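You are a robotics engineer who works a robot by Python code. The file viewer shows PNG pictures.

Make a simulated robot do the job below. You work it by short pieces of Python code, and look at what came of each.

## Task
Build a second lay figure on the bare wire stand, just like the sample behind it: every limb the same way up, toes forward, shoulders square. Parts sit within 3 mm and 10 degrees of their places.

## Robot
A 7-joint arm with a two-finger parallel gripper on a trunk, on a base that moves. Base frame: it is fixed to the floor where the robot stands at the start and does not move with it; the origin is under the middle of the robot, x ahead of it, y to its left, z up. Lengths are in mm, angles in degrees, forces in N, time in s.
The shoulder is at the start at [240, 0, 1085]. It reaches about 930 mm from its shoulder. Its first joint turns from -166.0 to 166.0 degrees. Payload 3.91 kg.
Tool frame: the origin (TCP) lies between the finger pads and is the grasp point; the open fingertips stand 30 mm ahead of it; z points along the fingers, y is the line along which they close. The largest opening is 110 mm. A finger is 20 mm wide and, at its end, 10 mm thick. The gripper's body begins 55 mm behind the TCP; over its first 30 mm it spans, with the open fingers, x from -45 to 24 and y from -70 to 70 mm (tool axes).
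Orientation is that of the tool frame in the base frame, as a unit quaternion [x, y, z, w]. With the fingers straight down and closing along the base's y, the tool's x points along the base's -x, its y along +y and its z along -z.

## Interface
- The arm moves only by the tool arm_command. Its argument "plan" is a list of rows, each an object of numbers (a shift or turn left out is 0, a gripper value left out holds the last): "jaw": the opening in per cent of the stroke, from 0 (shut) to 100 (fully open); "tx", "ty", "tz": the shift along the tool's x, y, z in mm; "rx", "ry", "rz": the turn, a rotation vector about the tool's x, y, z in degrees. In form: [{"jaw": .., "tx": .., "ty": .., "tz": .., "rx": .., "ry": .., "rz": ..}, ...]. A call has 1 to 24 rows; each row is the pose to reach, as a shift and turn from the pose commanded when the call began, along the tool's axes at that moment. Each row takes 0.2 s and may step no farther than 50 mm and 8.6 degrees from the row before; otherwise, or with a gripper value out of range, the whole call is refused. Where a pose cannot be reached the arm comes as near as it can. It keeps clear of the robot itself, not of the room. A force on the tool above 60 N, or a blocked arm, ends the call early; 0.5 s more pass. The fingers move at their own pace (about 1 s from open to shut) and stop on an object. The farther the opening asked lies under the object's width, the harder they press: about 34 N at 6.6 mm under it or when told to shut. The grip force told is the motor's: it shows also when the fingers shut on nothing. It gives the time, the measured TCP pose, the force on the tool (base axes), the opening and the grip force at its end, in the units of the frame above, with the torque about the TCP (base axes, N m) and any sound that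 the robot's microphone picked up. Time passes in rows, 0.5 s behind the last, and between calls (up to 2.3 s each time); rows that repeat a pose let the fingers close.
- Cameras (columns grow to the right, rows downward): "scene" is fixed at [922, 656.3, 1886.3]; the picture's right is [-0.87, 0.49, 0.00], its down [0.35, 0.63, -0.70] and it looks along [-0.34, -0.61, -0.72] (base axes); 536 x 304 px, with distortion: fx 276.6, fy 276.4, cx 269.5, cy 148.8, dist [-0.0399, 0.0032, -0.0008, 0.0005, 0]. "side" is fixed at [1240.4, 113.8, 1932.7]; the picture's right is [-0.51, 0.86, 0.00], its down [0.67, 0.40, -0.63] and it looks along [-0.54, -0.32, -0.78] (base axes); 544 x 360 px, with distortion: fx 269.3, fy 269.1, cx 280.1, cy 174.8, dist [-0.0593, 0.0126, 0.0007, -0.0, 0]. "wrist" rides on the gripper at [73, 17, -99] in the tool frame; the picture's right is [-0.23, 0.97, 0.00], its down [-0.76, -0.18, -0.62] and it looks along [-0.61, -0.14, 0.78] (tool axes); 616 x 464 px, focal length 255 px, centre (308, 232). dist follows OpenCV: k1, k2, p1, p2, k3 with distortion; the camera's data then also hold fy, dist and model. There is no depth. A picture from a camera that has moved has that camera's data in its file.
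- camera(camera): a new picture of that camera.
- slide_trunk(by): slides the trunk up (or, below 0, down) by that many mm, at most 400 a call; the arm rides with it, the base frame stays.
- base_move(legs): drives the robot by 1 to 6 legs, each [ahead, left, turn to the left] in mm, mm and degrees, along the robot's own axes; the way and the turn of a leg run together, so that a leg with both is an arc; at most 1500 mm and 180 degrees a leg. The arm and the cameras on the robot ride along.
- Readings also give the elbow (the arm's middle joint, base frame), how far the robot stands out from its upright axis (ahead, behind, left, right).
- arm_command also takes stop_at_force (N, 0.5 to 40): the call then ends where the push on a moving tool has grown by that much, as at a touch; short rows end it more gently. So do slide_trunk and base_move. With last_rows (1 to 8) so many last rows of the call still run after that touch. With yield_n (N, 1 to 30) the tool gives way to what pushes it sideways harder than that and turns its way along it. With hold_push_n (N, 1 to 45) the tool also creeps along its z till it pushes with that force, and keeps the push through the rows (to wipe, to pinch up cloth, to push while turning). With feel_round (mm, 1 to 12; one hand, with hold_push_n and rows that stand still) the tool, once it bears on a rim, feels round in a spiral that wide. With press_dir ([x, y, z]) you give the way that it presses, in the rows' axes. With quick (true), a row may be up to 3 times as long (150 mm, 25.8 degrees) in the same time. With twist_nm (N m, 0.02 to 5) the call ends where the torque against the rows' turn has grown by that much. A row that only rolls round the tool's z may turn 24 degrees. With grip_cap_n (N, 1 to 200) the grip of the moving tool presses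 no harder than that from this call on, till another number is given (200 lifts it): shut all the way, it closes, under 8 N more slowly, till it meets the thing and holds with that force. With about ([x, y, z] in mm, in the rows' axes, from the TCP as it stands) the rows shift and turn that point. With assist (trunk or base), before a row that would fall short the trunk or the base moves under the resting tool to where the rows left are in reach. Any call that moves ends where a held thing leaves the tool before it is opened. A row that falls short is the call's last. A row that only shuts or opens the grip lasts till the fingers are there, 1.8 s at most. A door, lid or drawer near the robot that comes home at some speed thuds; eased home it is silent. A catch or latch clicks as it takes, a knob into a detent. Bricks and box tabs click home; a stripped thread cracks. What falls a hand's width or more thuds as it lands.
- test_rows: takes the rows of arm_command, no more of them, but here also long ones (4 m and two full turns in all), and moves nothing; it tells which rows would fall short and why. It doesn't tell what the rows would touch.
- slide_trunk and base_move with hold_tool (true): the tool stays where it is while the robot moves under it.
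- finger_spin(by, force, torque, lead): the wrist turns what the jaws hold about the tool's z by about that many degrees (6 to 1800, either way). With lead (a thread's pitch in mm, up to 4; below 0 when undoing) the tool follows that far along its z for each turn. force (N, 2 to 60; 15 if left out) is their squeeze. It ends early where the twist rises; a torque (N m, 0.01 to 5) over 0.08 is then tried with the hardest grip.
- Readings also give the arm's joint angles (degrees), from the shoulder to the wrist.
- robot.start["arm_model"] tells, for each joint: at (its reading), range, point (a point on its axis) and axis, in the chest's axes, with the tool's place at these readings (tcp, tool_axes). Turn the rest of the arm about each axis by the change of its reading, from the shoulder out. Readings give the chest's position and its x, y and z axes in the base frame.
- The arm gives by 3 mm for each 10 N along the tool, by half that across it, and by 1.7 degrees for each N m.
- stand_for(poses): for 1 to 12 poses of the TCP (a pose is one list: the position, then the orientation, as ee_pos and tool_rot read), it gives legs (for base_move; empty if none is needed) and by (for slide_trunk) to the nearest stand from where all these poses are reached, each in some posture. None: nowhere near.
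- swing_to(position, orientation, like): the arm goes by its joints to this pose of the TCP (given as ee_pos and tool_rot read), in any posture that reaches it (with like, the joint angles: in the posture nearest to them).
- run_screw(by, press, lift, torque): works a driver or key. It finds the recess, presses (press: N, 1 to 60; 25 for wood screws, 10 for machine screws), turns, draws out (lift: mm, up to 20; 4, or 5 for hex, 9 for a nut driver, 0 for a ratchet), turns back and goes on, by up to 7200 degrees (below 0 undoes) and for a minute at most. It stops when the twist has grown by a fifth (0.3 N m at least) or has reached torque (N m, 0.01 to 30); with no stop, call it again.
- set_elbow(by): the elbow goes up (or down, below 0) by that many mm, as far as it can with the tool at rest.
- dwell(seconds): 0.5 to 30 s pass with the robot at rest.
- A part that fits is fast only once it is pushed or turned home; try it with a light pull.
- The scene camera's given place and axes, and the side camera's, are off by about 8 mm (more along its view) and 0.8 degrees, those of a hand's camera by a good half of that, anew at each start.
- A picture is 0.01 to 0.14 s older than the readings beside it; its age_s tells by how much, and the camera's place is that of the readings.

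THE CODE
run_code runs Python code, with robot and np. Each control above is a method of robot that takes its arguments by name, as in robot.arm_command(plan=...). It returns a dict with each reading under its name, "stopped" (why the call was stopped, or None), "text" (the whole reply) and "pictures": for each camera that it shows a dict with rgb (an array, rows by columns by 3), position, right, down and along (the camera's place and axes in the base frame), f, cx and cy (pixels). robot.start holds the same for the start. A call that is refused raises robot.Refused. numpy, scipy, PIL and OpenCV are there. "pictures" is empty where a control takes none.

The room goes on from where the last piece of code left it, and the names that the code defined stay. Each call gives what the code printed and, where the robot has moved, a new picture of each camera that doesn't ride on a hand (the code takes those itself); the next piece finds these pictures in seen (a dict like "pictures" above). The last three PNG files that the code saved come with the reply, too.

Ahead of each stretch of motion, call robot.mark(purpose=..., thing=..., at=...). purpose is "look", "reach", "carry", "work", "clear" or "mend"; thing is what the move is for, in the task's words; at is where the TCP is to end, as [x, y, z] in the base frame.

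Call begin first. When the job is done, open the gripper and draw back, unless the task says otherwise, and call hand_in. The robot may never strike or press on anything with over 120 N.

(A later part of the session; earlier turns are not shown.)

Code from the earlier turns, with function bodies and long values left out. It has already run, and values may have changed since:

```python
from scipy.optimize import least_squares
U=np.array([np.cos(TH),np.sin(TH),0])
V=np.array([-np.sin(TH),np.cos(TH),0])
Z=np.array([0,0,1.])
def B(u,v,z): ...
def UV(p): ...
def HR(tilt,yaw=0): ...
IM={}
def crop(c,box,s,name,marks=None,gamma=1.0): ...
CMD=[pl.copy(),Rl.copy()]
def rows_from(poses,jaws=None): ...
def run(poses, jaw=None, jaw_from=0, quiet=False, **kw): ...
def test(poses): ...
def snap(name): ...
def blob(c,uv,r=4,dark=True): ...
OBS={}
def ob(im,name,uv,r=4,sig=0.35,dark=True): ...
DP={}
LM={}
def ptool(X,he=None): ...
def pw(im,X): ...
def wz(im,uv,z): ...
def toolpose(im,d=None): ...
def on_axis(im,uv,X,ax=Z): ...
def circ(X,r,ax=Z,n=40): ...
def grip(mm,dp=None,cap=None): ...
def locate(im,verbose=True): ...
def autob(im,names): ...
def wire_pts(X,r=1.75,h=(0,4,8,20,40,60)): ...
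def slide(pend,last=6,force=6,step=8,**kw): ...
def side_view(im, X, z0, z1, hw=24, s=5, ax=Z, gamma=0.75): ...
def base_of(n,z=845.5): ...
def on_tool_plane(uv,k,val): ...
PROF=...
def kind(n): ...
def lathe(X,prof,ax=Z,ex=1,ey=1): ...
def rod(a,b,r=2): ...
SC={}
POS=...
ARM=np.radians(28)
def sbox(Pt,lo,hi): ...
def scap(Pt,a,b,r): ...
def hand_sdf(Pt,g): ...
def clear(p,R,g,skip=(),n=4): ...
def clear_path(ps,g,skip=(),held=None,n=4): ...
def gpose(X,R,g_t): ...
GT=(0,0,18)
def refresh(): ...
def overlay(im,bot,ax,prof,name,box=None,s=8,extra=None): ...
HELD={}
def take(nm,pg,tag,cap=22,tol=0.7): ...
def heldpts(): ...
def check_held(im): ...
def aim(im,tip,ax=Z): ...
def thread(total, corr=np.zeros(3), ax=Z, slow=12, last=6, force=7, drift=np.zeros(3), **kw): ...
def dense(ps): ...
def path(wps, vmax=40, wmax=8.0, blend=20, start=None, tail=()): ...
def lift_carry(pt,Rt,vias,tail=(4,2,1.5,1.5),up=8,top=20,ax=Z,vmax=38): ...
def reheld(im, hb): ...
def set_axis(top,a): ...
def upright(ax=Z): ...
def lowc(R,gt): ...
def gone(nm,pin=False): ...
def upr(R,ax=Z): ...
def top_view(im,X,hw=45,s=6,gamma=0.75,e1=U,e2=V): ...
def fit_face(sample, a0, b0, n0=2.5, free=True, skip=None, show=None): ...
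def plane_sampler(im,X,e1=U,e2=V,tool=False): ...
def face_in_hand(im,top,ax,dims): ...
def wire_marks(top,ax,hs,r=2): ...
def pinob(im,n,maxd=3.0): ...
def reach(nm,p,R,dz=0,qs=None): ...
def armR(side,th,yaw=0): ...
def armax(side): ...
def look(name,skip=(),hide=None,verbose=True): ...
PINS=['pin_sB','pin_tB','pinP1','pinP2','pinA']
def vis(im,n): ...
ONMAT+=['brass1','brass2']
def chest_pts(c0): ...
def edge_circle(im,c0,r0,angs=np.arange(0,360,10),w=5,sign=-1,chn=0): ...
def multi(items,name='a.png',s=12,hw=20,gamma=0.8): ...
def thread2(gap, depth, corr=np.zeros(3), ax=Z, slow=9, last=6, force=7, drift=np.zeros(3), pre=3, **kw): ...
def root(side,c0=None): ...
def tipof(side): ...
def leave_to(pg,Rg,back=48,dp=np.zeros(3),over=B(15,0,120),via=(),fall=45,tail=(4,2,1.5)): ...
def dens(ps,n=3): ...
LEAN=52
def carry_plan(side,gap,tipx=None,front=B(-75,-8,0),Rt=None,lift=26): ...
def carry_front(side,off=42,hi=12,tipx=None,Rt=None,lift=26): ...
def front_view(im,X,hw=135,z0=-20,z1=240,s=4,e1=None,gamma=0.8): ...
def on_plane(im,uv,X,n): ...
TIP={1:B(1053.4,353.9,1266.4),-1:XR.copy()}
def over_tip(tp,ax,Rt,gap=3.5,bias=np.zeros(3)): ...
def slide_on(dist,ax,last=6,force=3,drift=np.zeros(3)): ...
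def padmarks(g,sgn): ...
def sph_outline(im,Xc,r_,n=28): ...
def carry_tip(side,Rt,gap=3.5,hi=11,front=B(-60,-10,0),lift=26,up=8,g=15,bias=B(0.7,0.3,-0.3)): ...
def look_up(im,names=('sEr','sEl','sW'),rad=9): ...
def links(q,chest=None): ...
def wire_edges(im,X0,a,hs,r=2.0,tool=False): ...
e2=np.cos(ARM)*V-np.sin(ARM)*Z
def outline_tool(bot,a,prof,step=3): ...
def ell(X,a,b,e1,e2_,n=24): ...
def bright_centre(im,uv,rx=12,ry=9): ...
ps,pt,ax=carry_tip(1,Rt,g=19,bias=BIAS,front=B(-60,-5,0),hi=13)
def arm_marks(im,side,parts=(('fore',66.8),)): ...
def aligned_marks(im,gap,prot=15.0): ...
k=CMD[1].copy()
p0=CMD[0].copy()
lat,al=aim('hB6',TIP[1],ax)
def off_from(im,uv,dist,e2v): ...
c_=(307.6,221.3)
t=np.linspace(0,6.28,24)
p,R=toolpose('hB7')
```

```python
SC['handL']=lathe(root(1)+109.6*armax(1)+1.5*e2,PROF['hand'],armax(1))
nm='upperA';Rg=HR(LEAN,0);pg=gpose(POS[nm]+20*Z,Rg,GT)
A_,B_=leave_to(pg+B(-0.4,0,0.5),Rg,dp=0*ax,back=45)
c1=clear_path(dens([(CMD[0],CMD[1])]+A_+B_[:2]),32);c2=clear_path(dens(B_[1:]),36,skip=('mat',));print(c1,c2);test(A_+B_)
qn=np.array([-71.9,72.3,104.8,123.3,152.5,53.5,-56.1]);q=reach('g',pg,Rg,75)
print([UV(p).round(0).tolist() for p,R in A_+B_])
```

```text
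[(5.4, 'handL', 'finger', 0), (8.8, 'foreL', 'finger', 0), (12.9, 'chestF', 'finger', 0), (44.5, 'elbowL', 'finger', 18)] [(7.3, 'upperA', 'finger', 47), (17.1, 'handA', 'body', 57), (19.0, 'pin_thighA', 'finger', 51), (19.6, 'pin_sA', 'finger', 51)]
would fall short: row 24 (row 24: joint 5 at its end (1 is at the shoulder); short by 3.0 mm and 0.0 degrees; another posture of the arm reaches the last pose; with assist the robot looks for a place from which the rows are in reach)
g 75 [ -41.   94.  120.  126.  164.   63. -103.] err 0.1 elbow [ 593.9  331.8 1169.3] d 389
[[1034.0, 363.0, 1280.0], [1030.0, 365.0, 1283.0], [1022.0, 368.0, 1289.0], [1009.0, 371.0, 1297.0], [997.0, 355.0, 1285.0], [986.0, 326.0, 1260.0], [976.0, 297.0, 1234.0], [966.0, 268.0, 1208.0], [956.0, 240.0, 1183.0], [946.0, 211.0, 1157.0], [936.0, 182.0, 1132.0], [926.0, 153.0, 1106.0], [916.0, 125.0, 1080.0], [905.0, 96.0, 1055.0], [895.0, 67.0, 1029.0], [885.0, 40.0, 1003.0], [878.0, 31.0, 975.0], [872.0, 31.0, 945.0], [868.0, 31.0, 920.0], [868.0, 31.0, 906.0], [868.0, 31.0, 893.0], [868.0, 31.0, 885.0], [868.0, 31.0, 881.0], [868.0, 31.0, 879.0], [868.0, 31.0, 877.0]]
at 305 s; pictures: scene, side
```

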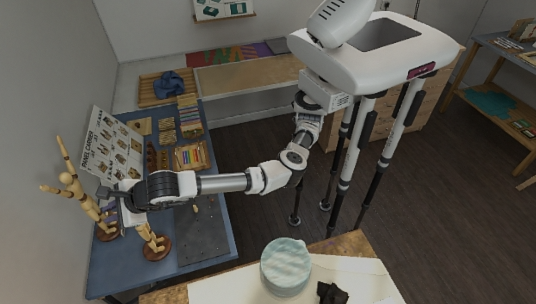

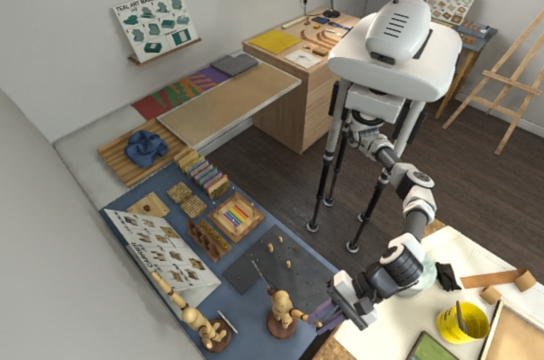

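```python
for th,yaw in ((52,-15),(50,-20),(48,-20),(50,-28)):
    Rg=HR(th,yaw);pg=gpose(POS[nm]+20*Z,Rg,GT)
    qn=np.array([-60,72.3,104.8,123.3,150,53.5,-56.1]);q=reach(f'{th} {yaw}',pg,Rg,75);print('   ',clear(pg,Rg,34,skip=('mat',nm),n=3))
Rg=HR(50,-22);pg=gpose(POS[nm]+20*Z,Rg,GT)
A_,B_=leave_to(pg+B(-0.4,0,0.5),Rg,dp=0*ax,back=45)
print(len(A_),len(B_),clear_path(dens(B_[1:]),34,skip=('mat',)))
print(robot.test_rows(plan=rows_from((A_+B_)[2:]))['text'])
```

```text
52 -15 75 [-59.  69. 107. 125. 158.  54. -57.] err 0.0 elbow [ 494.   364.2 1023.5] d 393
    [(14.4, 'handA', 'finger'), (16.3, 'pin_sA', 'finger'), (18.8, 'pin_thighA', 'finger')]
50 -20 75 [-58.  73. 107. 124. 151.  49. -52.] err 0.0 elbow [ 498.7  371.8 1047.1] d 400
    [(15.0, 'handA', 'finger'), (16.1, 'pin_sA', 'finger'), (18.3, 'pin_thighA', 'finger')]
48 -20 75 [-57.  74. 106. 124. 148.  50. -52.] err 0.0 elbow [ 505.6  371.4 1055.2] d 402
    [(16.2, 'pin_sA', 'finger'), (16.6, 'handA', 'finger'), (18.3, 'pin_thighA', 'finger')]
50 -28 75 [-58.  78. 109. 122. 144.  39. -45.] err 0.0 elbow [ 500.7  381.  1079. ] d 411
    [(12.6, 'handA', 'finger'), (16.2, 'pin_sA', 'finger'), (18.1, 'pin_thighA', 'finger')]
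4 20 [(6.2, 'upperA', 'finger', 44), (14.6, 'handA', 'finger', 54), (16.3, 'pin_sA', 'finger', 54), (18.3, 'pin_thighA', 'finger', 54)]
every row is in reach
at 305 s; pictures: scene, side
```

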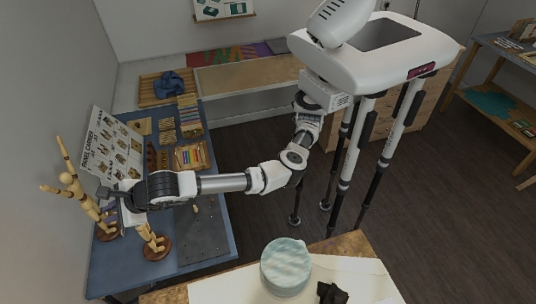

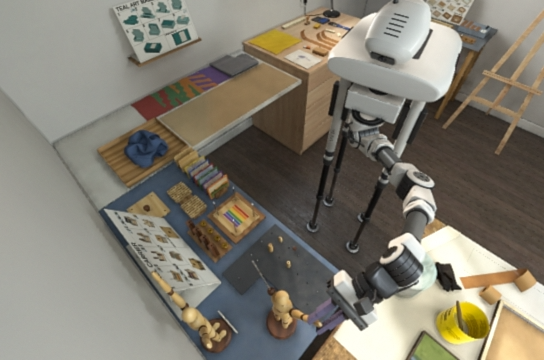

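```python
robot.mark(purpose='clear',thing='left hand',at=A_[-1][0].round(0).tolist())
grip(32)
r=run(A_,quiet=True)
robot.mark(purpose='reach',thing='right upper arm',at=pg.round(0).tolist())
r=run(B_,jaw=35.5,jaw_from=3)
assert not r['stopped']
take(nm,pg,'uA')
top,a=reheld('uA3',18)
crop(IM['uA2'],(0,0,616,330),2,'b.png',gamma=0.8)
```

```text
t 306.2 stop None uvz [1039.6  361.8 1277. ] F [ 0.6  0.1 -0.2] M [0.0, -0.01, -0.04] grip 32.1 0.0 q [-48.5 102.8  72.1  52.6  65.8  62.2  -5.3] elbow [ 552.9  348.8 1260. ] chest [258.8, -16.5, 1170.3]
    ['mean force: [0.29, -0.27, 0.18]', "joints allow a turn about the tool's z of: [180.0, -180.0]"]
t 311.8 stop None uvz [871.1  36.7 877.1] F [ 0.   0.  -0.2] M [-0.01, 0.02, 0.01] grip 35.1 0.0 q [-56.8  78.4 110.3 123.  151.4  43.7 -56.5] elbow [ 509.6  376.5 1088.1] chest [258.2, -15.9, 1168.0]
    ["joints allow a turn about the tool's z of: [260.0, -180.0]"]
   meas-cmd [ 2.1  0.3 -0.5] [0.17, 0.2, -0.04]
uA2 true-cmd [0.81, 0.74, -0.65] rot [0.15, 0.12, -0.18] {'foreA': 0.4, 'upperA': 0.4, 'pinP1': 0.3, 'pinP2': 0.1}
err [-0.4 -0.7  0.2] across 0.84
t 313.3 stop None uvz [869.1  36.1 877.3] F [ 0.1  0.5 -0.6] M [0.02, 0.01, 0.02] grip 20.2 20.0 q [-56.7  78.3 110.2 123.1 151.5  43.9 -56.6] elbow [ 511.6  375.2 1083.7] chest [258.3, -15.9, 1168.0]
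    ["joints allow a turn about the tool's z of: [260.0, -180.0]"]
uA3 true-cmd [0.62, 0.34, -0.37] rot [0.09, 0.14, -0.05] {'pinP1': 0.1, 'pinP2': 0.1}
top before [26.19, -0.46, -4.19] after [26.16, 0.03, -4.22] bottom [-15.1, 0.02, 30.61]
held bore moved px [-0.0, 0.0]
top [26.16, 0.03, -4.22] lean deg [-0.04, 0.23, -0.05]
at 313 s; pictures: scene, side, a.png, b.png
```

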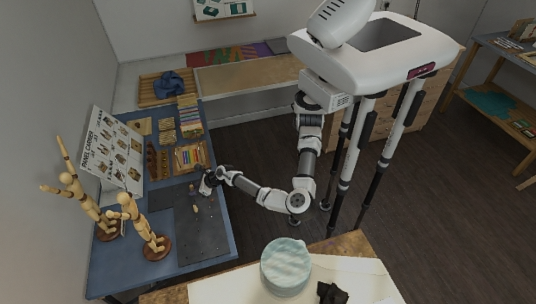

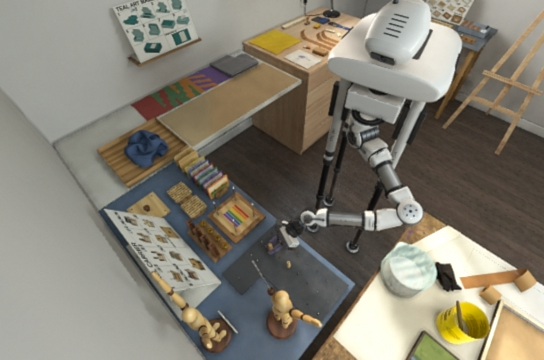

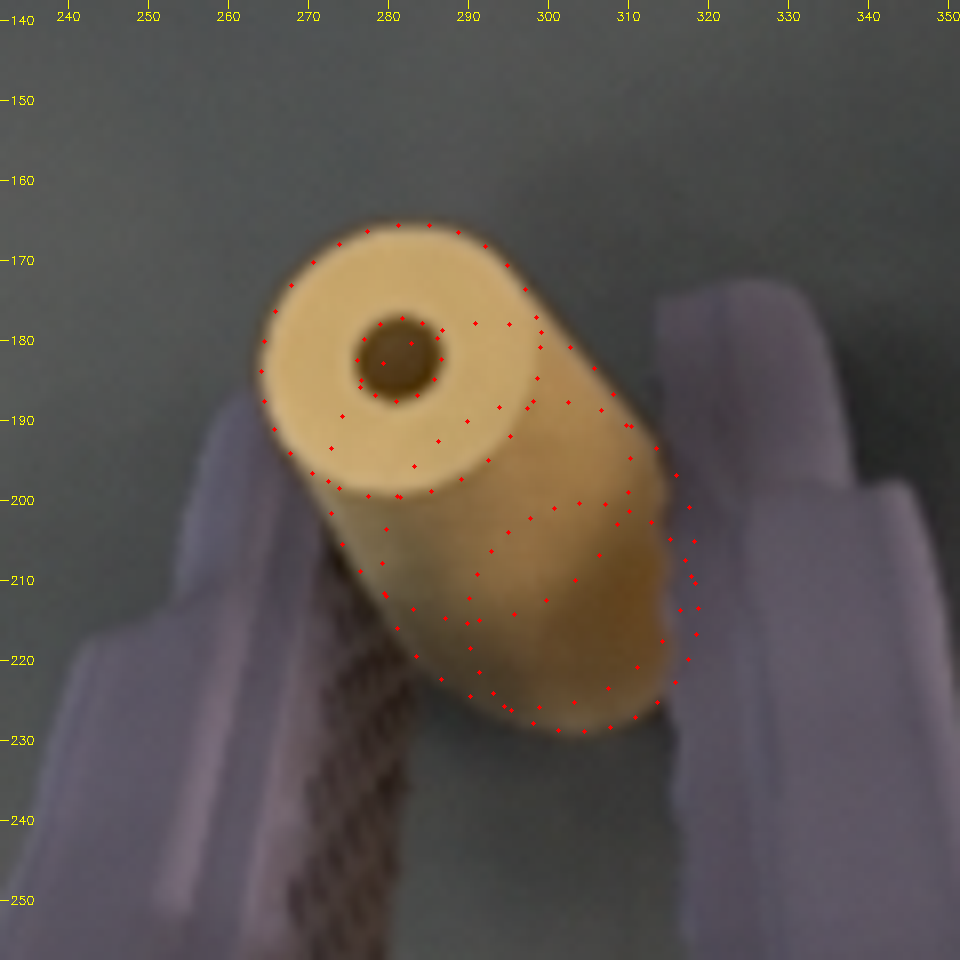

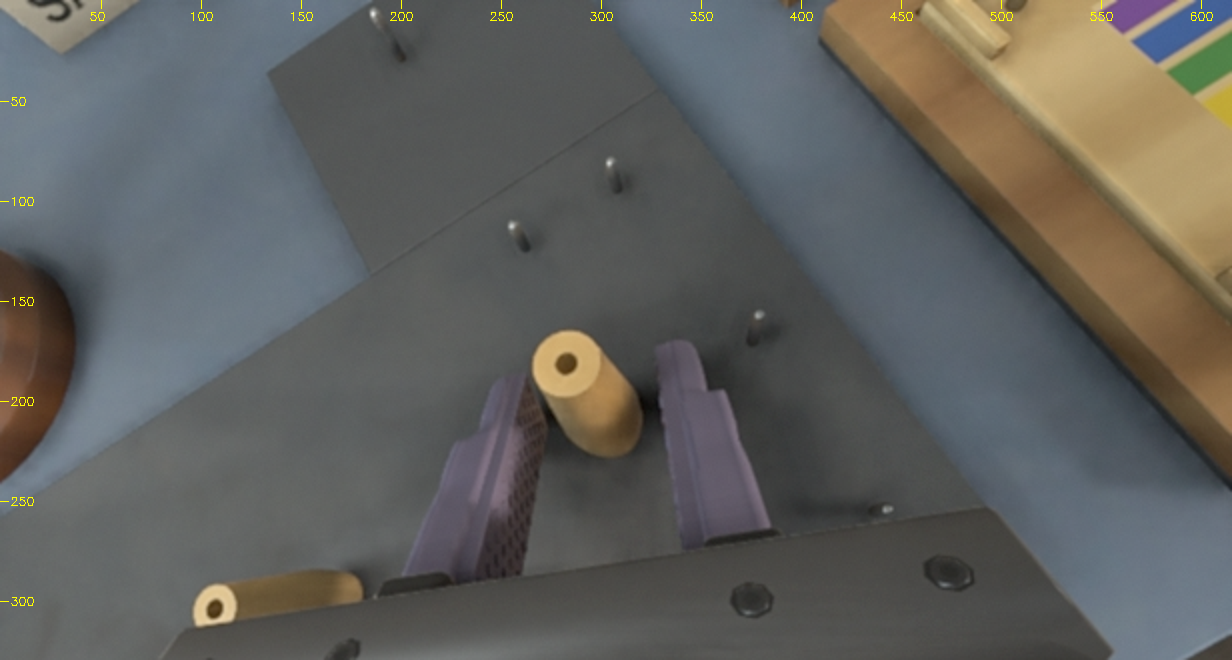

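```python
gone(nm,True)
side=-1;e2=-np.cos(ARM)*V-np.sin(ARM)*Z
Rt=upr(armR(-1,50,0),armax(-1))
ps,pt,Rt,ax=carry_front(-1,off=40,hi=12,tipx=TIP[-1],Rt=Rt)
robot.mark(purpose='carry',thing='right upper arm onto its wire',at=(root(-1)-Rt@HELD['bot']).round(0).tolist())
r=run(ps)
look_up('uA4');check_held('uA4')
crop(IM['uA4'],(0,0,616,330),2,'b.png',gamma=0.8,marks=pw('uA4',np.array([TIP[-1],root(1),root(-1),root(1)+140.9*armax(1)]+[LM[n] for n in ('sEr','sEl','sW')])))
multi([('uA4',pw('uA4',TIP[-1])+[3,10],np.vstack([pw('uA4',TIP[-1]),wire_edges('uA4',TIP[-1],ax,np.arange(4,70,8))]))],s=18,hw=24)
```

```text
19 [(17.6, 'handA', 'finger', 0), (23.7, 'pin_sA', 'finger', 0), (24.1, 'pin_thighA', 'finger', 0), (28.0, 'pin1', 'body', 0)] tip px [299.  163.3]
every row is in reach
t 317.4 stop None uvz [1001.9  129.3 1303. ] F [0.1 0.4 0.2] M [-0.01, -0.01, 0.0] grip 20.2 20.5 q [-38.  109.4  70.6  92.  119.8  84.5 -29.4] elbow [ 596.8  296.7 1299. ] chest [258.4, -15.9, 1169.8]
    ["joints allow a turn about the tool's z of: [200.0, -170.0]"]
   meas-cmd [ 2.6  0.8 -1.4] [-0.11, -0.03, 0.14]
far uA4 sEl [287.3  31.8] [284.1  29.3]
far uA4 sW [394.9  64.3] [396.4  62. ]
uA4 true-cmd [1.1, 0.79, -1.76] rot [0.08, 0.17, 0.17] {'sEl': 2.3, 'sW': 1.6}
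held bore moved px [-0.03, -0.11]
at 317 s; pictures: scene, side, b.png, a.png
```

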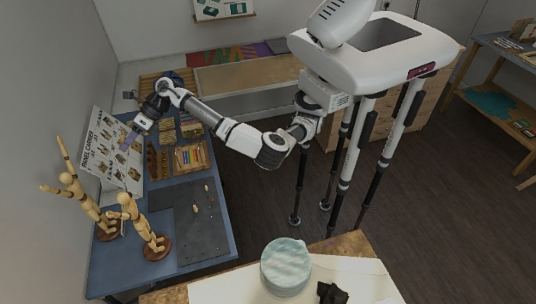

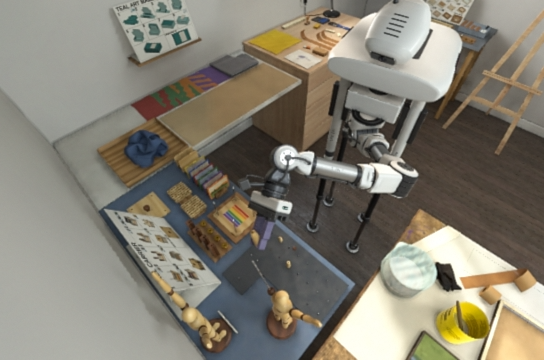

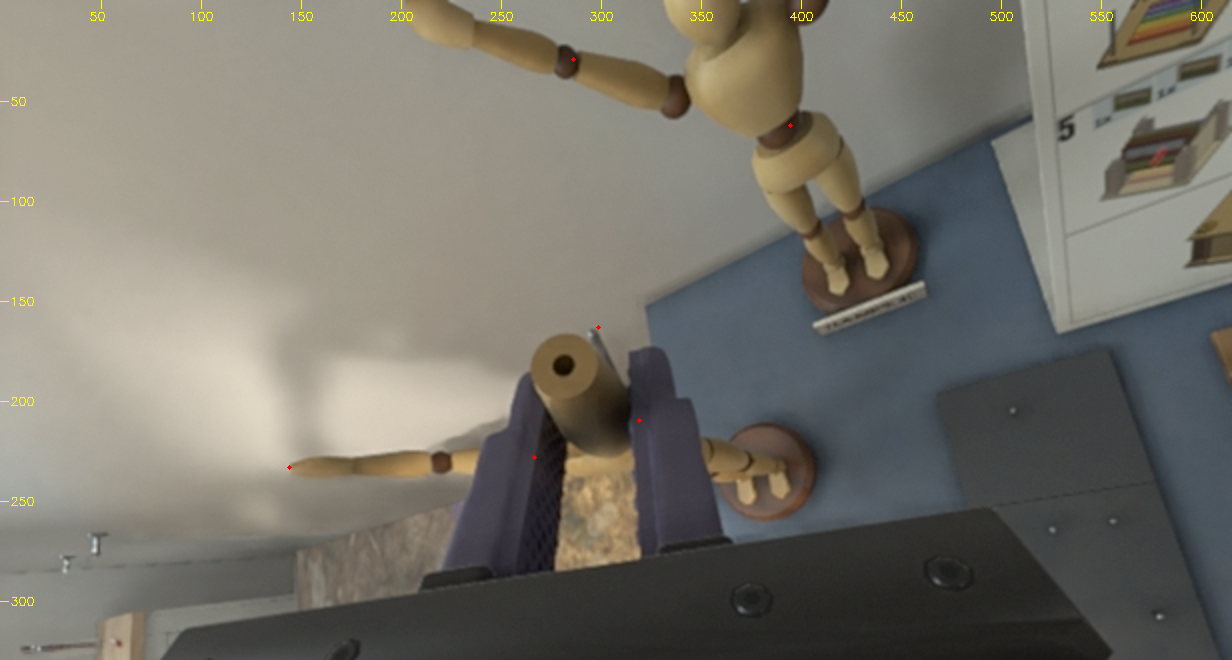

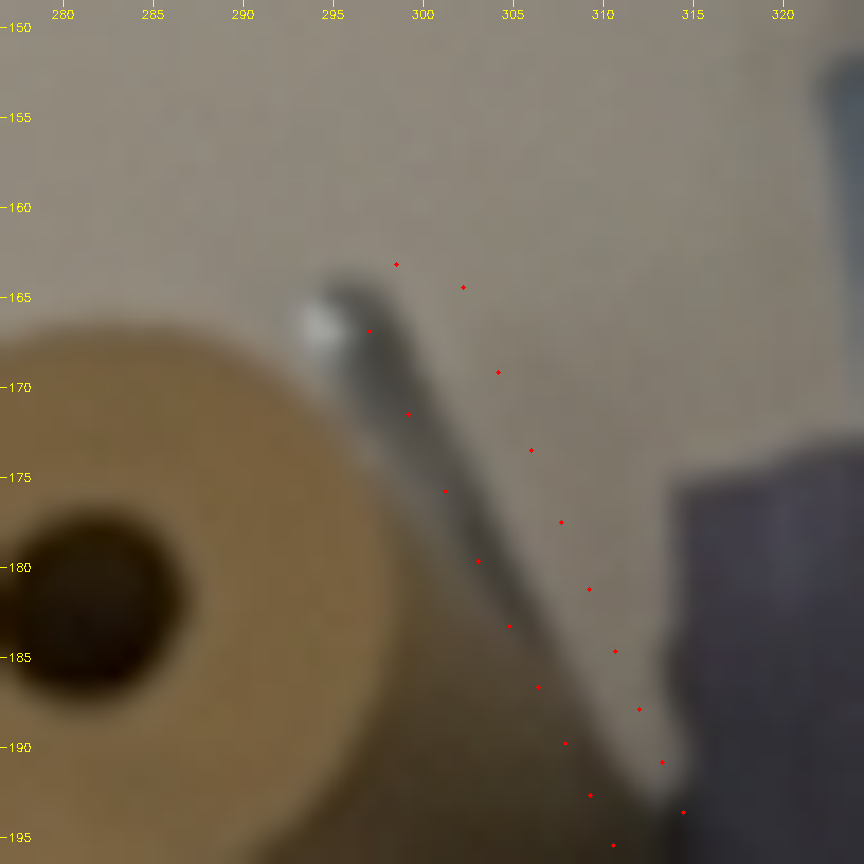

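```python
for k_ in [k_ for k_ in OBS if k_[0]=='uA4']: OBS.pop(k_)
DP.pop('uA4',None)
for n in PINS+['pinW','pin0']:
    if n in LM: print(n,UV(LM[n]),pw('uA4',LM[n]))
multi([('uA4',uv,pw('uA4',np.array([LM[n] for n in PINS+['pinW','pin0']]))) for uv in ((505,205),(526,264),(556,260),(579,308),(220,230),(150,233))],s=12,hw=16)
```

```text
pin_sB [942.5 331.4 863.5] [354.9 290.5]
pin_tB [942.7 281.5 863.5] [375.5 288.1]
pinP1 [952.   24.5 858.2] [526.  264.8]
pinP2 [952.  -11.5 858.3] [556.1 261. ]
pinA [822.4 181.6 854.5] [440.3 347.1]
pinW [821.8 283.  852.3] [388.3 345.9]
pin0 [822.8 -18.7 853.2] [592.9 350.1]
at 317 s; pictures: a.png
```

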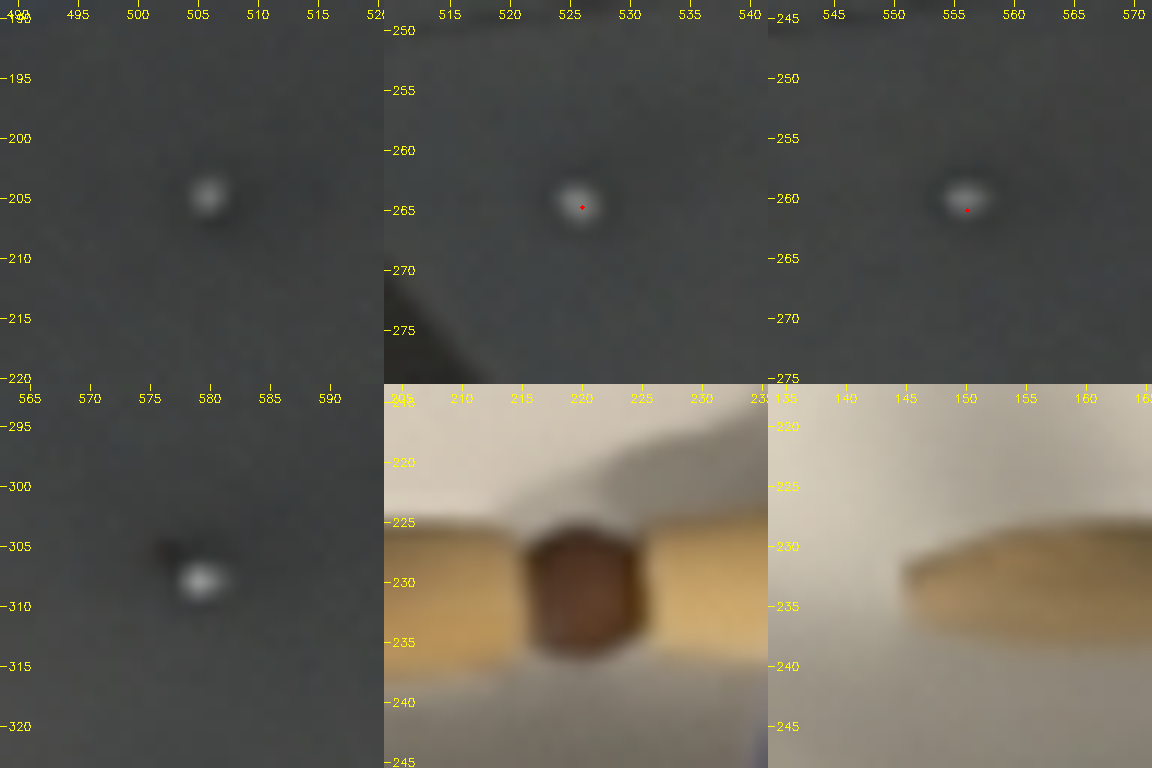

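```python
ob('uA4','pinP1',(525.6,264.3),0,0.5);ob('uA4','pinP2',(555.8,260.1),0,0.5);p,R=locate('uA4')
tr=on_plane('uA4',(295.3,165.8),TIP[-1],ax);print('tip',UV(tr),'shift u,e2',(tr-TIP[-1])@U,(tr-TIP[-1])@e2)
eL,dd=on_axis('uA4',(220.1,230.8),root(1),armax(1));print('left elbow along',(eL-root(1))@armax(1),dd)
LM['myEl']=on_plane('uA4',(220.1,230.8),root(1)+60.4*armax(1),np.cos(ARM)*V-np.sin(ARM)*Z);print(UV(LM['myEl']),UV(root(1)+60.4*armax(1)))
hT,dd=on_axis('uA4',(144.6,233.3),root(1),armax(1));print('left hand top along',(hT-root(1))@armax(1),dd)
LM['pinC']=wz('uA4',(505.9,204.7),860);print(UV(LM['pinC']))
for n,uv,r_ in (('sEl2',(283,30),10),('sSl2',(337,48),12)):
    b=blob(IM['uA4'],uv,r_);LM[n]=on_plane('uA4',b,B(1243,110,0),U);print(n,b,UV(LM[n]))
# head outline
eh,pts=edge_circle('hB7',(383,228),20,np.r_[np.arange(-150,60,10)],sign=-1,chn=0);print(eh)
```

```text
uA4 true-cmd [1.18, 0.35, -0.24] rot [-0.03, 0.11, 0.1] {'pinP1': 0.1, 'pinP2': 0.4}
tip [1052.5  151.3 1267.5] shift u,e2 -0.39608333878698976 -2.904712782054895
left elbow along 60.82475062351754 0.3518492228545861
[1052.9  324.4 1209.2] [1053.3  324.2 1208.8]
left hand top along 141.43445857556898 0.36929901112222885
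[1053.1   25.8  860. ]
sEl2 [283.9  29.7] [1243.   181.6 1210.2]
sSl2 [339.2  46.4] [1243.   147.6 1148.7]
[383.3 230.   20.2]
at 317 s; pictures: none, as the robot has not moved
```

```python
TIPR0=TIP[-1].copy();TIP[-1]=tr
pt=tr+3.5*ax-Rt@HELD['bot']-B(0.9,0.3,-0.4)
ps=path([(pt+B(-1,0,0)+11*ax,Rt,18),(pt,Rt,6)],blend=10,tail=(2,1.5,1.5))
print([UV(p+R@HELD['bot']-tr).round(1).tolist() for p,R in ps])
r=run(ps)
def look_r(im):
    snap(im)
    for n,r_ in (('sEl2',10),('sSl2',12),('myEl',8)):
        uv=pw(im,LM[n])
        if 10<uv[0]<606 and 10<uv[1]<270 and vis(im,n): ob(im,n,uv,r_,0.5)
    for n in ('pinP1','pinP2','pinC'): pinob(im,n)
    if any(k[0]==im for k in OBS): locate(im)
OBS[('uA4','myEl')]=(blob(IM['uA4'],(220.1,230.8),8),0.5);print(OBS[('uA4','myEl')])
LM['myEl']=on_plane('uA4',OBS[('uA4','myEl')][0],root(1)+60.4*armax(1),np.cos(ARM)*V-np.sin(ARM)*Z)
look_r('uA5');check_held('uA5')
lat,al=aim('uA5',TIP[-1],ax);print('e2',lat@e2)
me=wire_edges('uA5',HELD['bot'],toolpose('uA5')[1].T@ax,np.arange(0,110,8),tool=True)
multi([('uA5',(306,228),me),('uA5',(306,228),wire_edges('uA5',TIP[-1],ax,np.arange(0,110,8)))],s=14,hw=22,gamma=0.7)
crop(IM['uA5'],(0,0,616,330),2,'b.png',gamma=0.8)
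```

```text
[[-29.9, -7.9, 10.3], [-12.2, -7.4, 12.1], [-1.8, -5.9, 11.0], [-1.4, -4.3, 7.9], [-1.2, -3.3, 6.1], [-1.0, -2.6, 4.8], [-0.9, -1.9, 3.5]]
t 319.3 stop None uvz [1038.5  134.3 1297.8] F [ 0.   0.9 -0.9] M [-0.02, 0.0, -0.02] grip 20.2 19.9 q [-33.8 108.7  73.3  83.9 121.2  81.  -26.1] elbow [ 614.   278.5 1296. ] chest [258.3, -15.9, 1169.8]
    ["joints allow a turn about the tool's z of: [200.0, -170.0]"]
   meas-cmd [ 0.6 -0.4 -0.8] [0.06, 0.06, 0.11]
(array([220.3, 230.7]), 0.5)
uA5 true-cmd [0.44, -0.34, -0.47] rot [0.0, 0.01, 0.1] {'sEl2': 0.2, 'sSl2': 0.1, 'myEl': 0.2, 'pinP1': 0.3, 'pinP2': 0.2, 'pinC': 0.3}
held bore moved px [-0.04, -0.04]
tip - bottom: lateral [0.48, 0.51, 0.27] along -3.7 axis [0.1, -46.9, 88.3]
e2 -0.5737656139663098
at 319 s; pictures: scene, side, a.png, b.png
```

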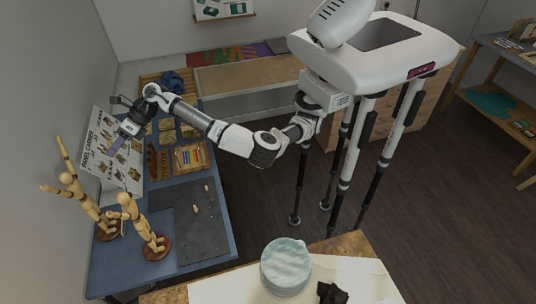

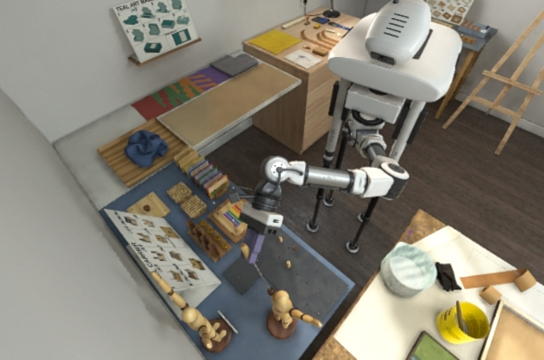

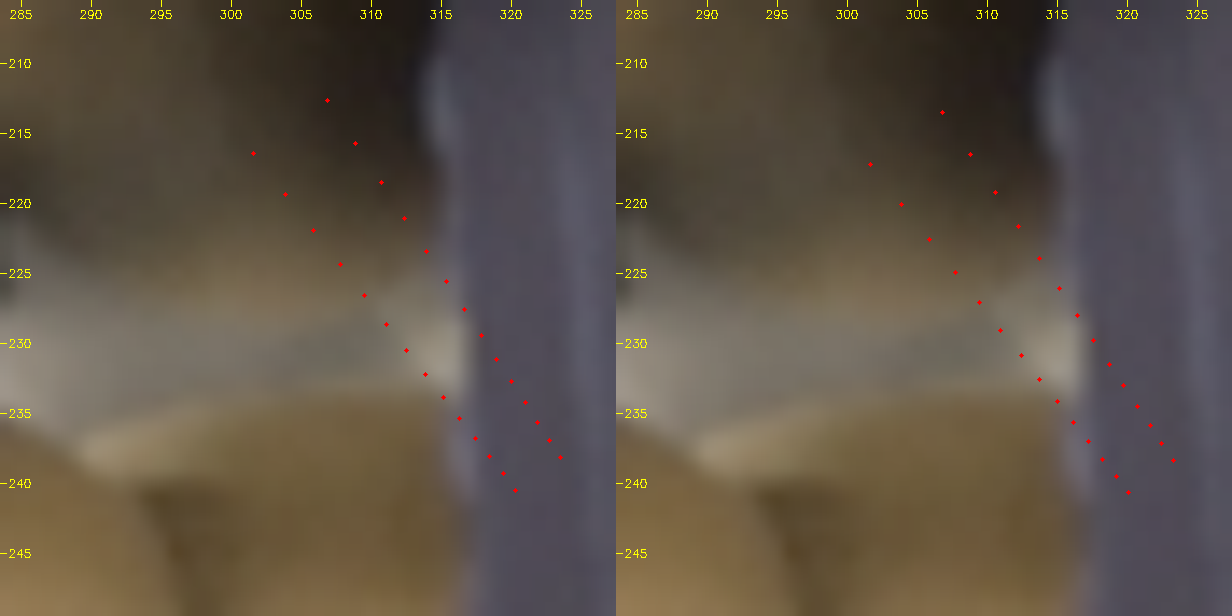

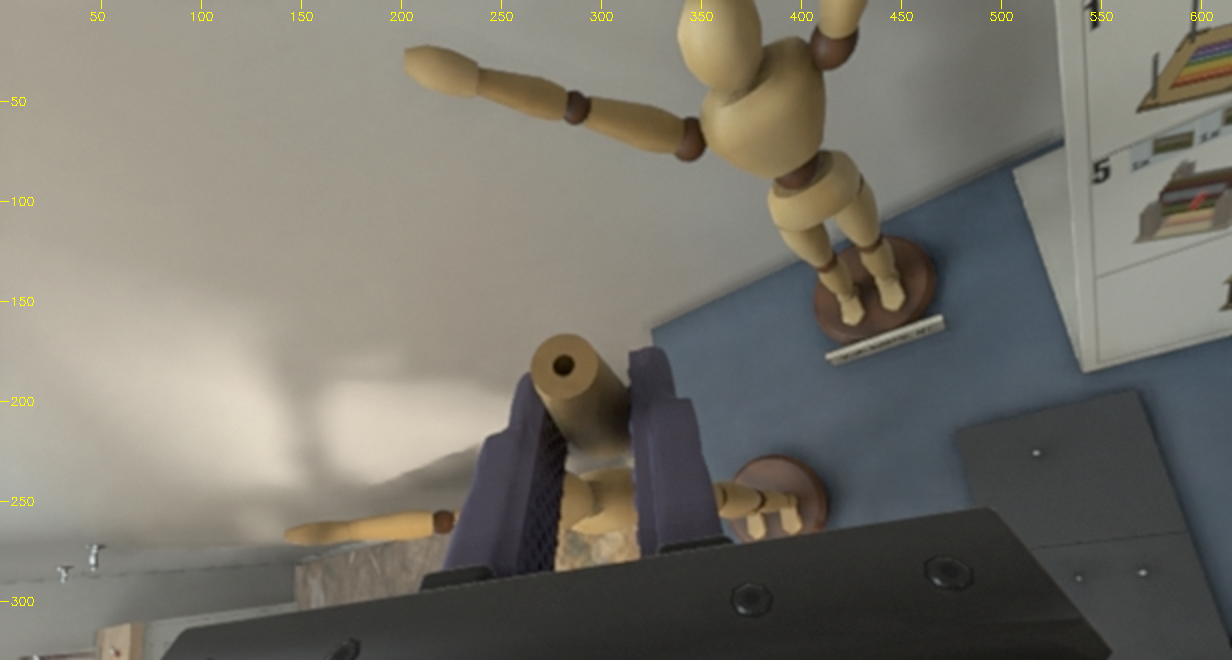

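```python
dep=(tr-root(-1))@ax;print(dep,(tr-root(-1))@e2,(tr-root(-1))@U)
r=thread2(-al,dep+0.3,corr=0.7*lat,ax=ax,force=3,pre=-al,slow=10.5,last=6,drift=2.0*e2+0.3*U)
look_r('uA6')
p,R=toolpose('uA6');print('bottom over root',(p+R@HELD['bot']-root(-1))@ax,(p+R@HELD['bot']-root(-1))@e2)
crop(IM['uA6'],(0,0,616,330),2,'b.png',gamma=0.8,marks=pw('uA6',np.array([LM['myEl'],root(1)+141*armax(1)])))
```

```text
125.39492711711036 -2.736220013592493 -0.8330586119665097
t 326.3 stop None uvz [1040.3  195.1 1184.8] F [-0.2 -1.3  0.9] M [0.01, -0.03, -0.02] grip 20.2 20.4 q [-42.4  99.1  79.6  92.4 129.2  72.8 -29.6] elbow [ 588.2  329.1 1231.2] chest [258.2, -16.0, 1169.8]
    ["joints allow a turn about the tool's z of: [210.0, -170.0]"]
   meas-cmd [1.8 1.  1.2] [-0.01, 0.01, -0.06]
bottom at [1052.2  208.8 1156. ]
far uA6 myEl [132.2 249.6] [137.3 250. ]
uA6 true-cmd [1.21, 1.15, 3.43] rot [0.04, -0.02, -0.01] {'myEl': 0.3, 'pinC': 0.1}
bottom over root 2.454438256466718 -3.7070380863926156
at 326 s; pictures: scene, side, b.png
```

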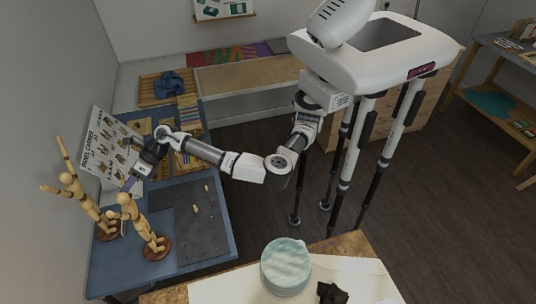

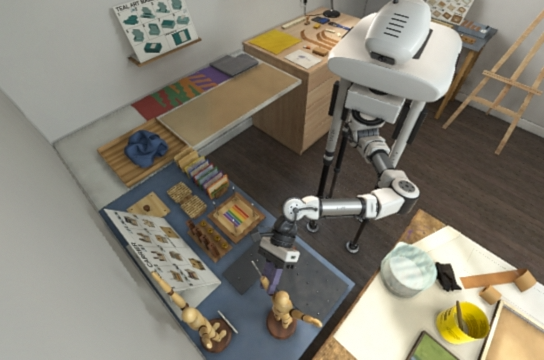

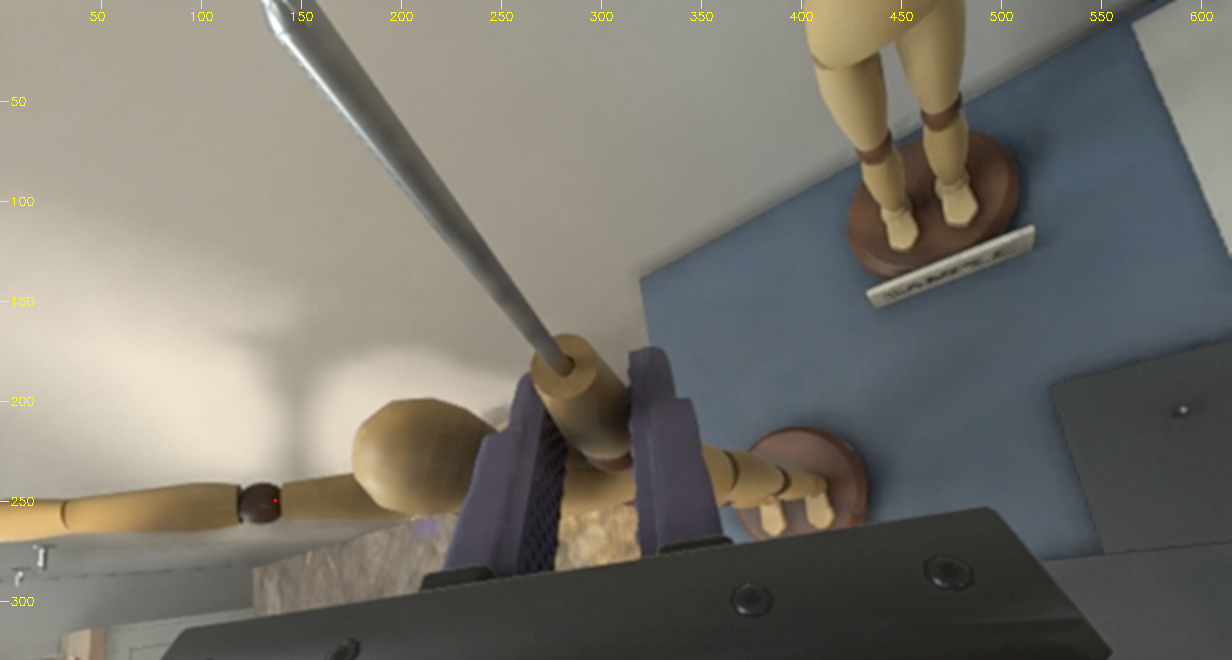

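```python
for k_ in [k_ for k_ in OBS if k_[0]=='uA6']: OBS.pop(k_)
DP.pop('uA6',None)
SC['upperR']=lathe(root(-1)-1.0*e2,PROF['upper'],armax(-1))
nm='elbowA';print(UV(LM[nm]),[UV(SC[f'pin{i}'].mean(0)).round(1).tolist() for i in range(9)],[round(SC[f'pin{i}'][:,2].max(),1) for i in range(9)])
Xc=np.r_[LM[nm][:2],852.3]
def GEof(th,h=4.2):
    m_=h/(np.cos(np.radians(th))+np.sin(np.radians(th)));return np.array([-10+m_,0,30-m_])
for th in (30,36,44):
    for yaw in (0,-12,-25):
        Rg=HR(th,yaw);pg=gpose(Xc,Rg,GEof(th))
        qn=np.array([-60,72.3,104.8,123.3,150,53.5,-56.1]);q=reach(f'{th} {yaw}',pg,Rg,75);print('     ',clear(pg,Rg,25,skip=('mat',nm),n=3))
```

```text
[808.7 101.2 858.9] [[822.5, -18.0, 852.7], [822.5, 82.0, 852.7], [822.5, 132.0, 852.7], [822.5, 182.0, 852.7], [822.5, 282.0, 852.7], [822.5, 332.0, 852.7], [883.0, 282.0, 852.7], [951.6, 24.5, 852.7], [951.6, -11.7, 852.7]] [np.float64(856.5), np.float64(856.5), np.float64(856.5), np.float64(856.5), np.float64(856.5), np.float64(856.5), np.float64(856.5), np.float64(856.5), np.float64(856.5)]
30 0 75 [-62.  78. 104. 131. 134.  73. -63.] err 0.0 elbow [ 482.3  389.7 1082.2] d 364
      [(-0.7, 'pin1', 'finger'), (5.8, 'pin2', 'finger'), (35.8, 'handA', 'finger')]
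30 -12 75 [-64.  82. 105. 130. 128.  63. -50.] err 0.0 elbow [ 470.8  398.7 1104.5] d 369
      [(1.1, 'pin1', 'finger'), (8.0, 'pin2', 'finger'), (34.0, 'handA', 'finger')]
30 -25 75 [-66.  85. 106. 128. 120.  55. -33.] err 0.0 elbow [ 462.3  404.  1121.4] d 381
      [(3.1, 'pin1', 'finger'), (8.9, 'pin2', 'finger'), (33.2, 'handA', 'finger')]
36 0 75 [-65.  76. 106. 134. 143.  71. -65.] err 0.0 elbow [ 463.7  391.7 1065. ] d 348
      [(0.7, 'pin1', 'finger'), (6.0, 'pin2', 'finger'), (36.4, 'handA', 'finger')]
36 -12 75 [-67.  81. 107. 132. 137.  59. -53.] err 0.0 elbow [ 451.   403.  1094.2] d 355
      [(2.7, 'pin1', 'finger'), (8.0, 'pin2', 'finger'), (34.1, 'handA', 'finger')]
36 -25 75 [-68.  86. 109. 130. 126.  47. -37.] err 0.0 elbow [ 446.1  409.5 1128.5] d 370
      [(4.7, 'pin1', 'finger'), (8.9, 'pin2', 'finger'), (33.6, 'handA', 'finger')]
44 0 75 [-69.  71. 110. 137. 156.  69. -66.] err 0.0 elbow [ 435.7  390.3 1036.8] d 332
      [(2.4, 'pin1', 'finger'), (6.8, 'pin2', 'finger'), (36.7, 'handA', 'finger')]
44 -12 75 [-72.  77. 111. 135. 149.  55. -55.] err 0.0 elbow [ 421.   404.6 1070.4] d 341
      [(4.8, 'pin1', 'finger'), (8.0, 'pin2', 'finger'), (34.6, 'handA', 'finger')]
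44 -25 75 [-72.  86. 113. 132. 138.  38. -43.] err 0.0 elbow [ 423.2  414.4 1124.6] d 359
      [(7.0, 'pin1', 'finger'), (8.9, 'pin2', 'finger'), (34.4, 'handA', 'finger')]
at 326 s; pictures: none, as the robot has not moved
```

```python
Rg=HR(44,-20);GE=np.array([-7.0,0,27.0]);pg=gpose(Xc,Rg,GE)
A_,B_=leave_to(pg+1.6*Z+B(-0.4,-0.2,0),Rg,dp=0.5*ax,back=50,tail=(4,2,1.5))
c1=clear_path(dens([(CMD[0],CMD[1])]+A_+B_[:2]),31);c2=clear_path(dens(B_[1:]),26,skip=('mat',));print(c1,c2,len(A_+B_))
t=robot.test_rows(plan=rows_from((A_+B_)[-24:]))['text'];print(t)
assert t.startswith('every') and c2[0][0]>4 and c1[0][0]>2
robot.mark(purpose='clear',thing='right upper arm',at=A_[-1][0].round(0).tolist())
grip(31,dp=0.5*ax)
r=run(A_,quiet=True)
robot.mark(purpose='reach',thing='right elbow ball',at=pg.round(0).tolist())
r=run(B_,jaw=26,jaw_from=2)
p,R=look('eA2');print('true-goal',UV(p-pg),'ball in tool',(Xc-p)@R,'low',p[2]+lowc(R,np.zeros(3)))
crop(IM['eA2'],(240,160,370,260),9,'a.png',marks=np.vstack([sph_outline('eA2',Xc,7.8),padmarks(IM['eA2']['gw'],-1),pw('eA2',LM[nm])]),gamma=0.6)
crop(IM['eA2'],(0,0,616,330),2,'b.png',gamma=0.8)
```

```text
[(4.8, 'upperR', 'finger', 0), (7.9, 'headF', 'finger', 0), (9.8, 'chestF', 'finger', 0), (59.5, 'upperL', 'finger', 0)] [(5.6, 'elbowA', 'finger', 36), (7.5, 'pin1', 'finger', 42), (8.6, 'pin2', 'finger', 36), (33.9, 'handA', 'finger', 41)] 20
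every row is in reach
t 327.2 stop None uvz [1039.6  195.4 1182.3] F [-0.5  0.6 -0.4] M [-0.03, -0.02, 0.0] grip 31.1 0.0 q [-42.4  99.   79.7  92.5 129.3  72.8 -29.7] elbow [ 585.3  331.3 1234.1] chest [258.3, -15.9, 1169.8]
    ["joints allow a turn about the tool's z of: [210.0, -170.0]"]
t 332.1 stop None uvz [796.2 105.9 877.3] F [ 0.5  0.  -0.1] M [0.01, -0.02, -0.02] grip 26.1 0.1 q [-78.6  65.  106.8 132.6 139.5  55.6 -29.4] elbow [ 384.1  383.3 1008. ] chest [258.3, -15.9, 1169.8]
    ["joints allow a turn about the tool's z of: [260.0, -210.0]"]
   meas-cmd [ 0.8  0.3 -0.9] [-0.05, -0.03, -0.16]
eA2 true-cmd [1.23, 0.91, 0.35] rot [-0.02, -0.03, -0.02] {'foreA': 0.2, 'elbowA': 0.1, 'pinA': 0.2}
true-goal [0.8 0.7 1.9] ball in tool [-8.8  0.9 28. ] low 850.0150859534695
at 332 s; pictures: scene, side, a.png, b.png
```

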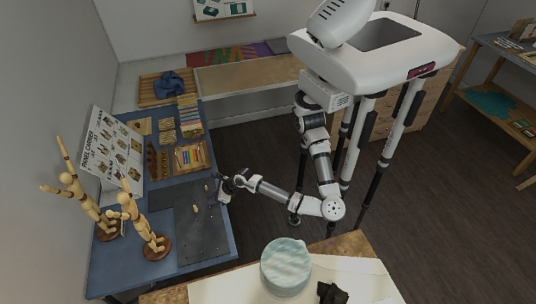

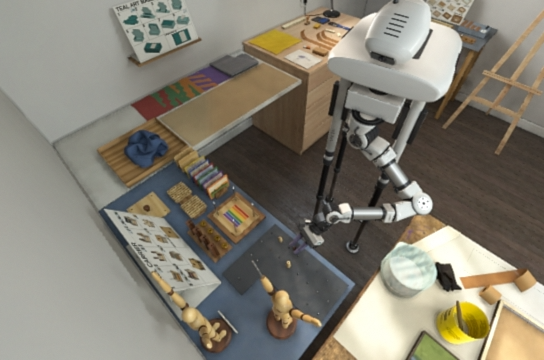

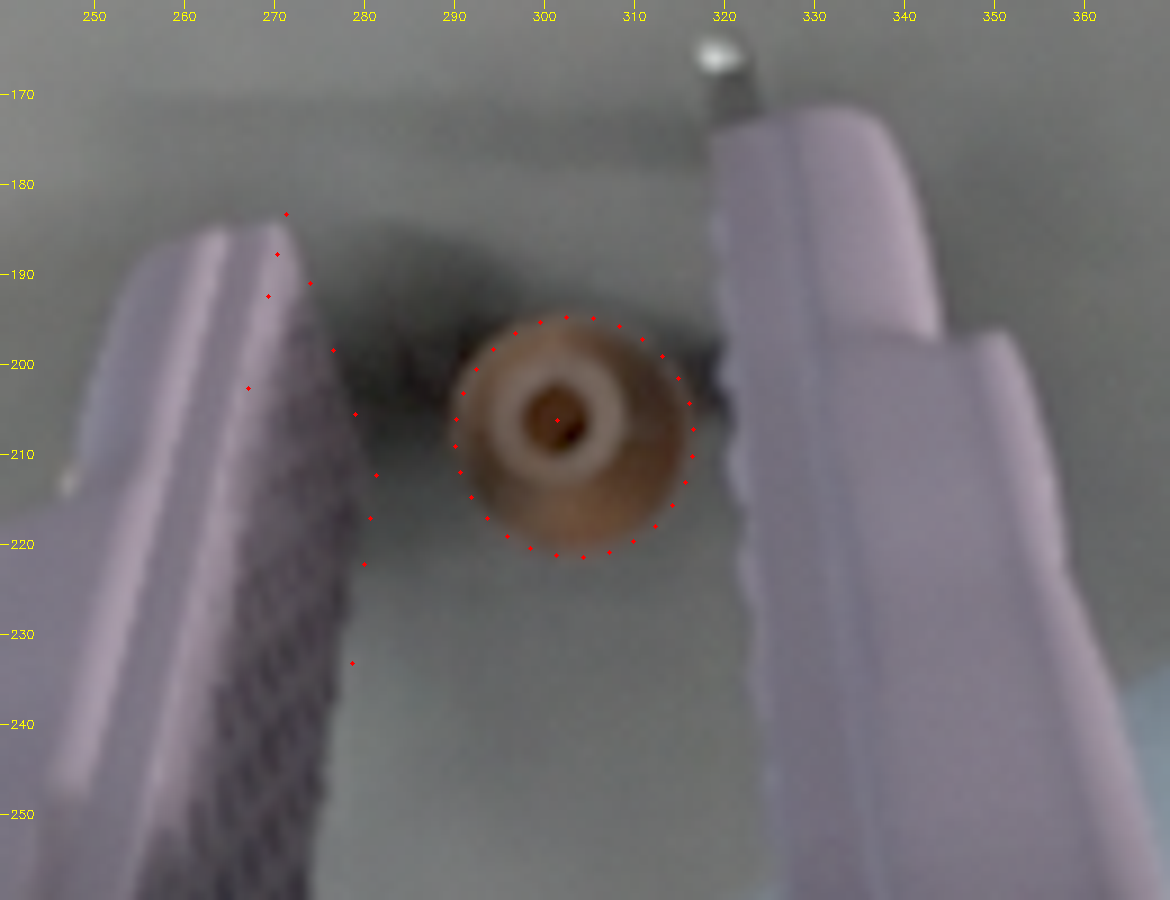

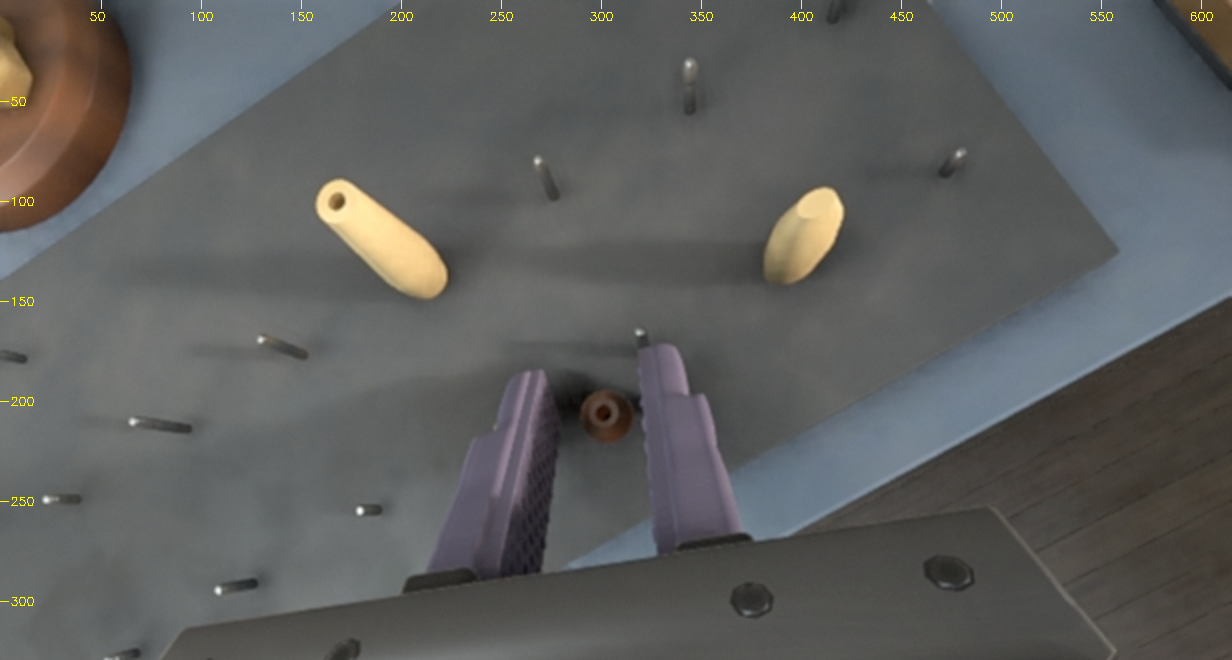

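```python
grip(0,dp=B(-0.7,-0.55,-1.7),cap=18)
ONMAT.remove(nm)
p,R=look('eA3');print('ball in tool',(Xc-p)@R,'low',p[2]+lowc(R,np.zeros(3)))
top0=(Xc+6.4*Z-p)@R
crop(IM['eA3'],(260,170,350,240),13,'a.png',marks=np.vstack([sph_outline('eA3',Xc,7.8),ptool(top0)]),gamma=0.6);print(ptool(top0))
```

```text
t 333.6 stop None uvz [794.9 107.4 876.7] F [ 0.  -0.4 -0.7] M [-0.02, -0.02, 0.0] grip 14.3 18.5 q [-78.8  64.9 107.  132.7 139.6  55.5 -29.4] elbow [ 378.6  381.1 1007.8] chest [258.3, -15.9, 1169.8]
    ["joints allow a turn about the tool's z of: [260.0, -210.0]"]
eA3 true-cmd [0.83, 1.52, 0.22] rot [-0.04, -0.05, -0.05] {'foreA': 0.1, 'pinA': 0.4}
ball in tool [-6.7  0.6 27.4] low 848.1964697249579
[300.1 204. ]
at 334 s; pictures: scene, side, a.png
```

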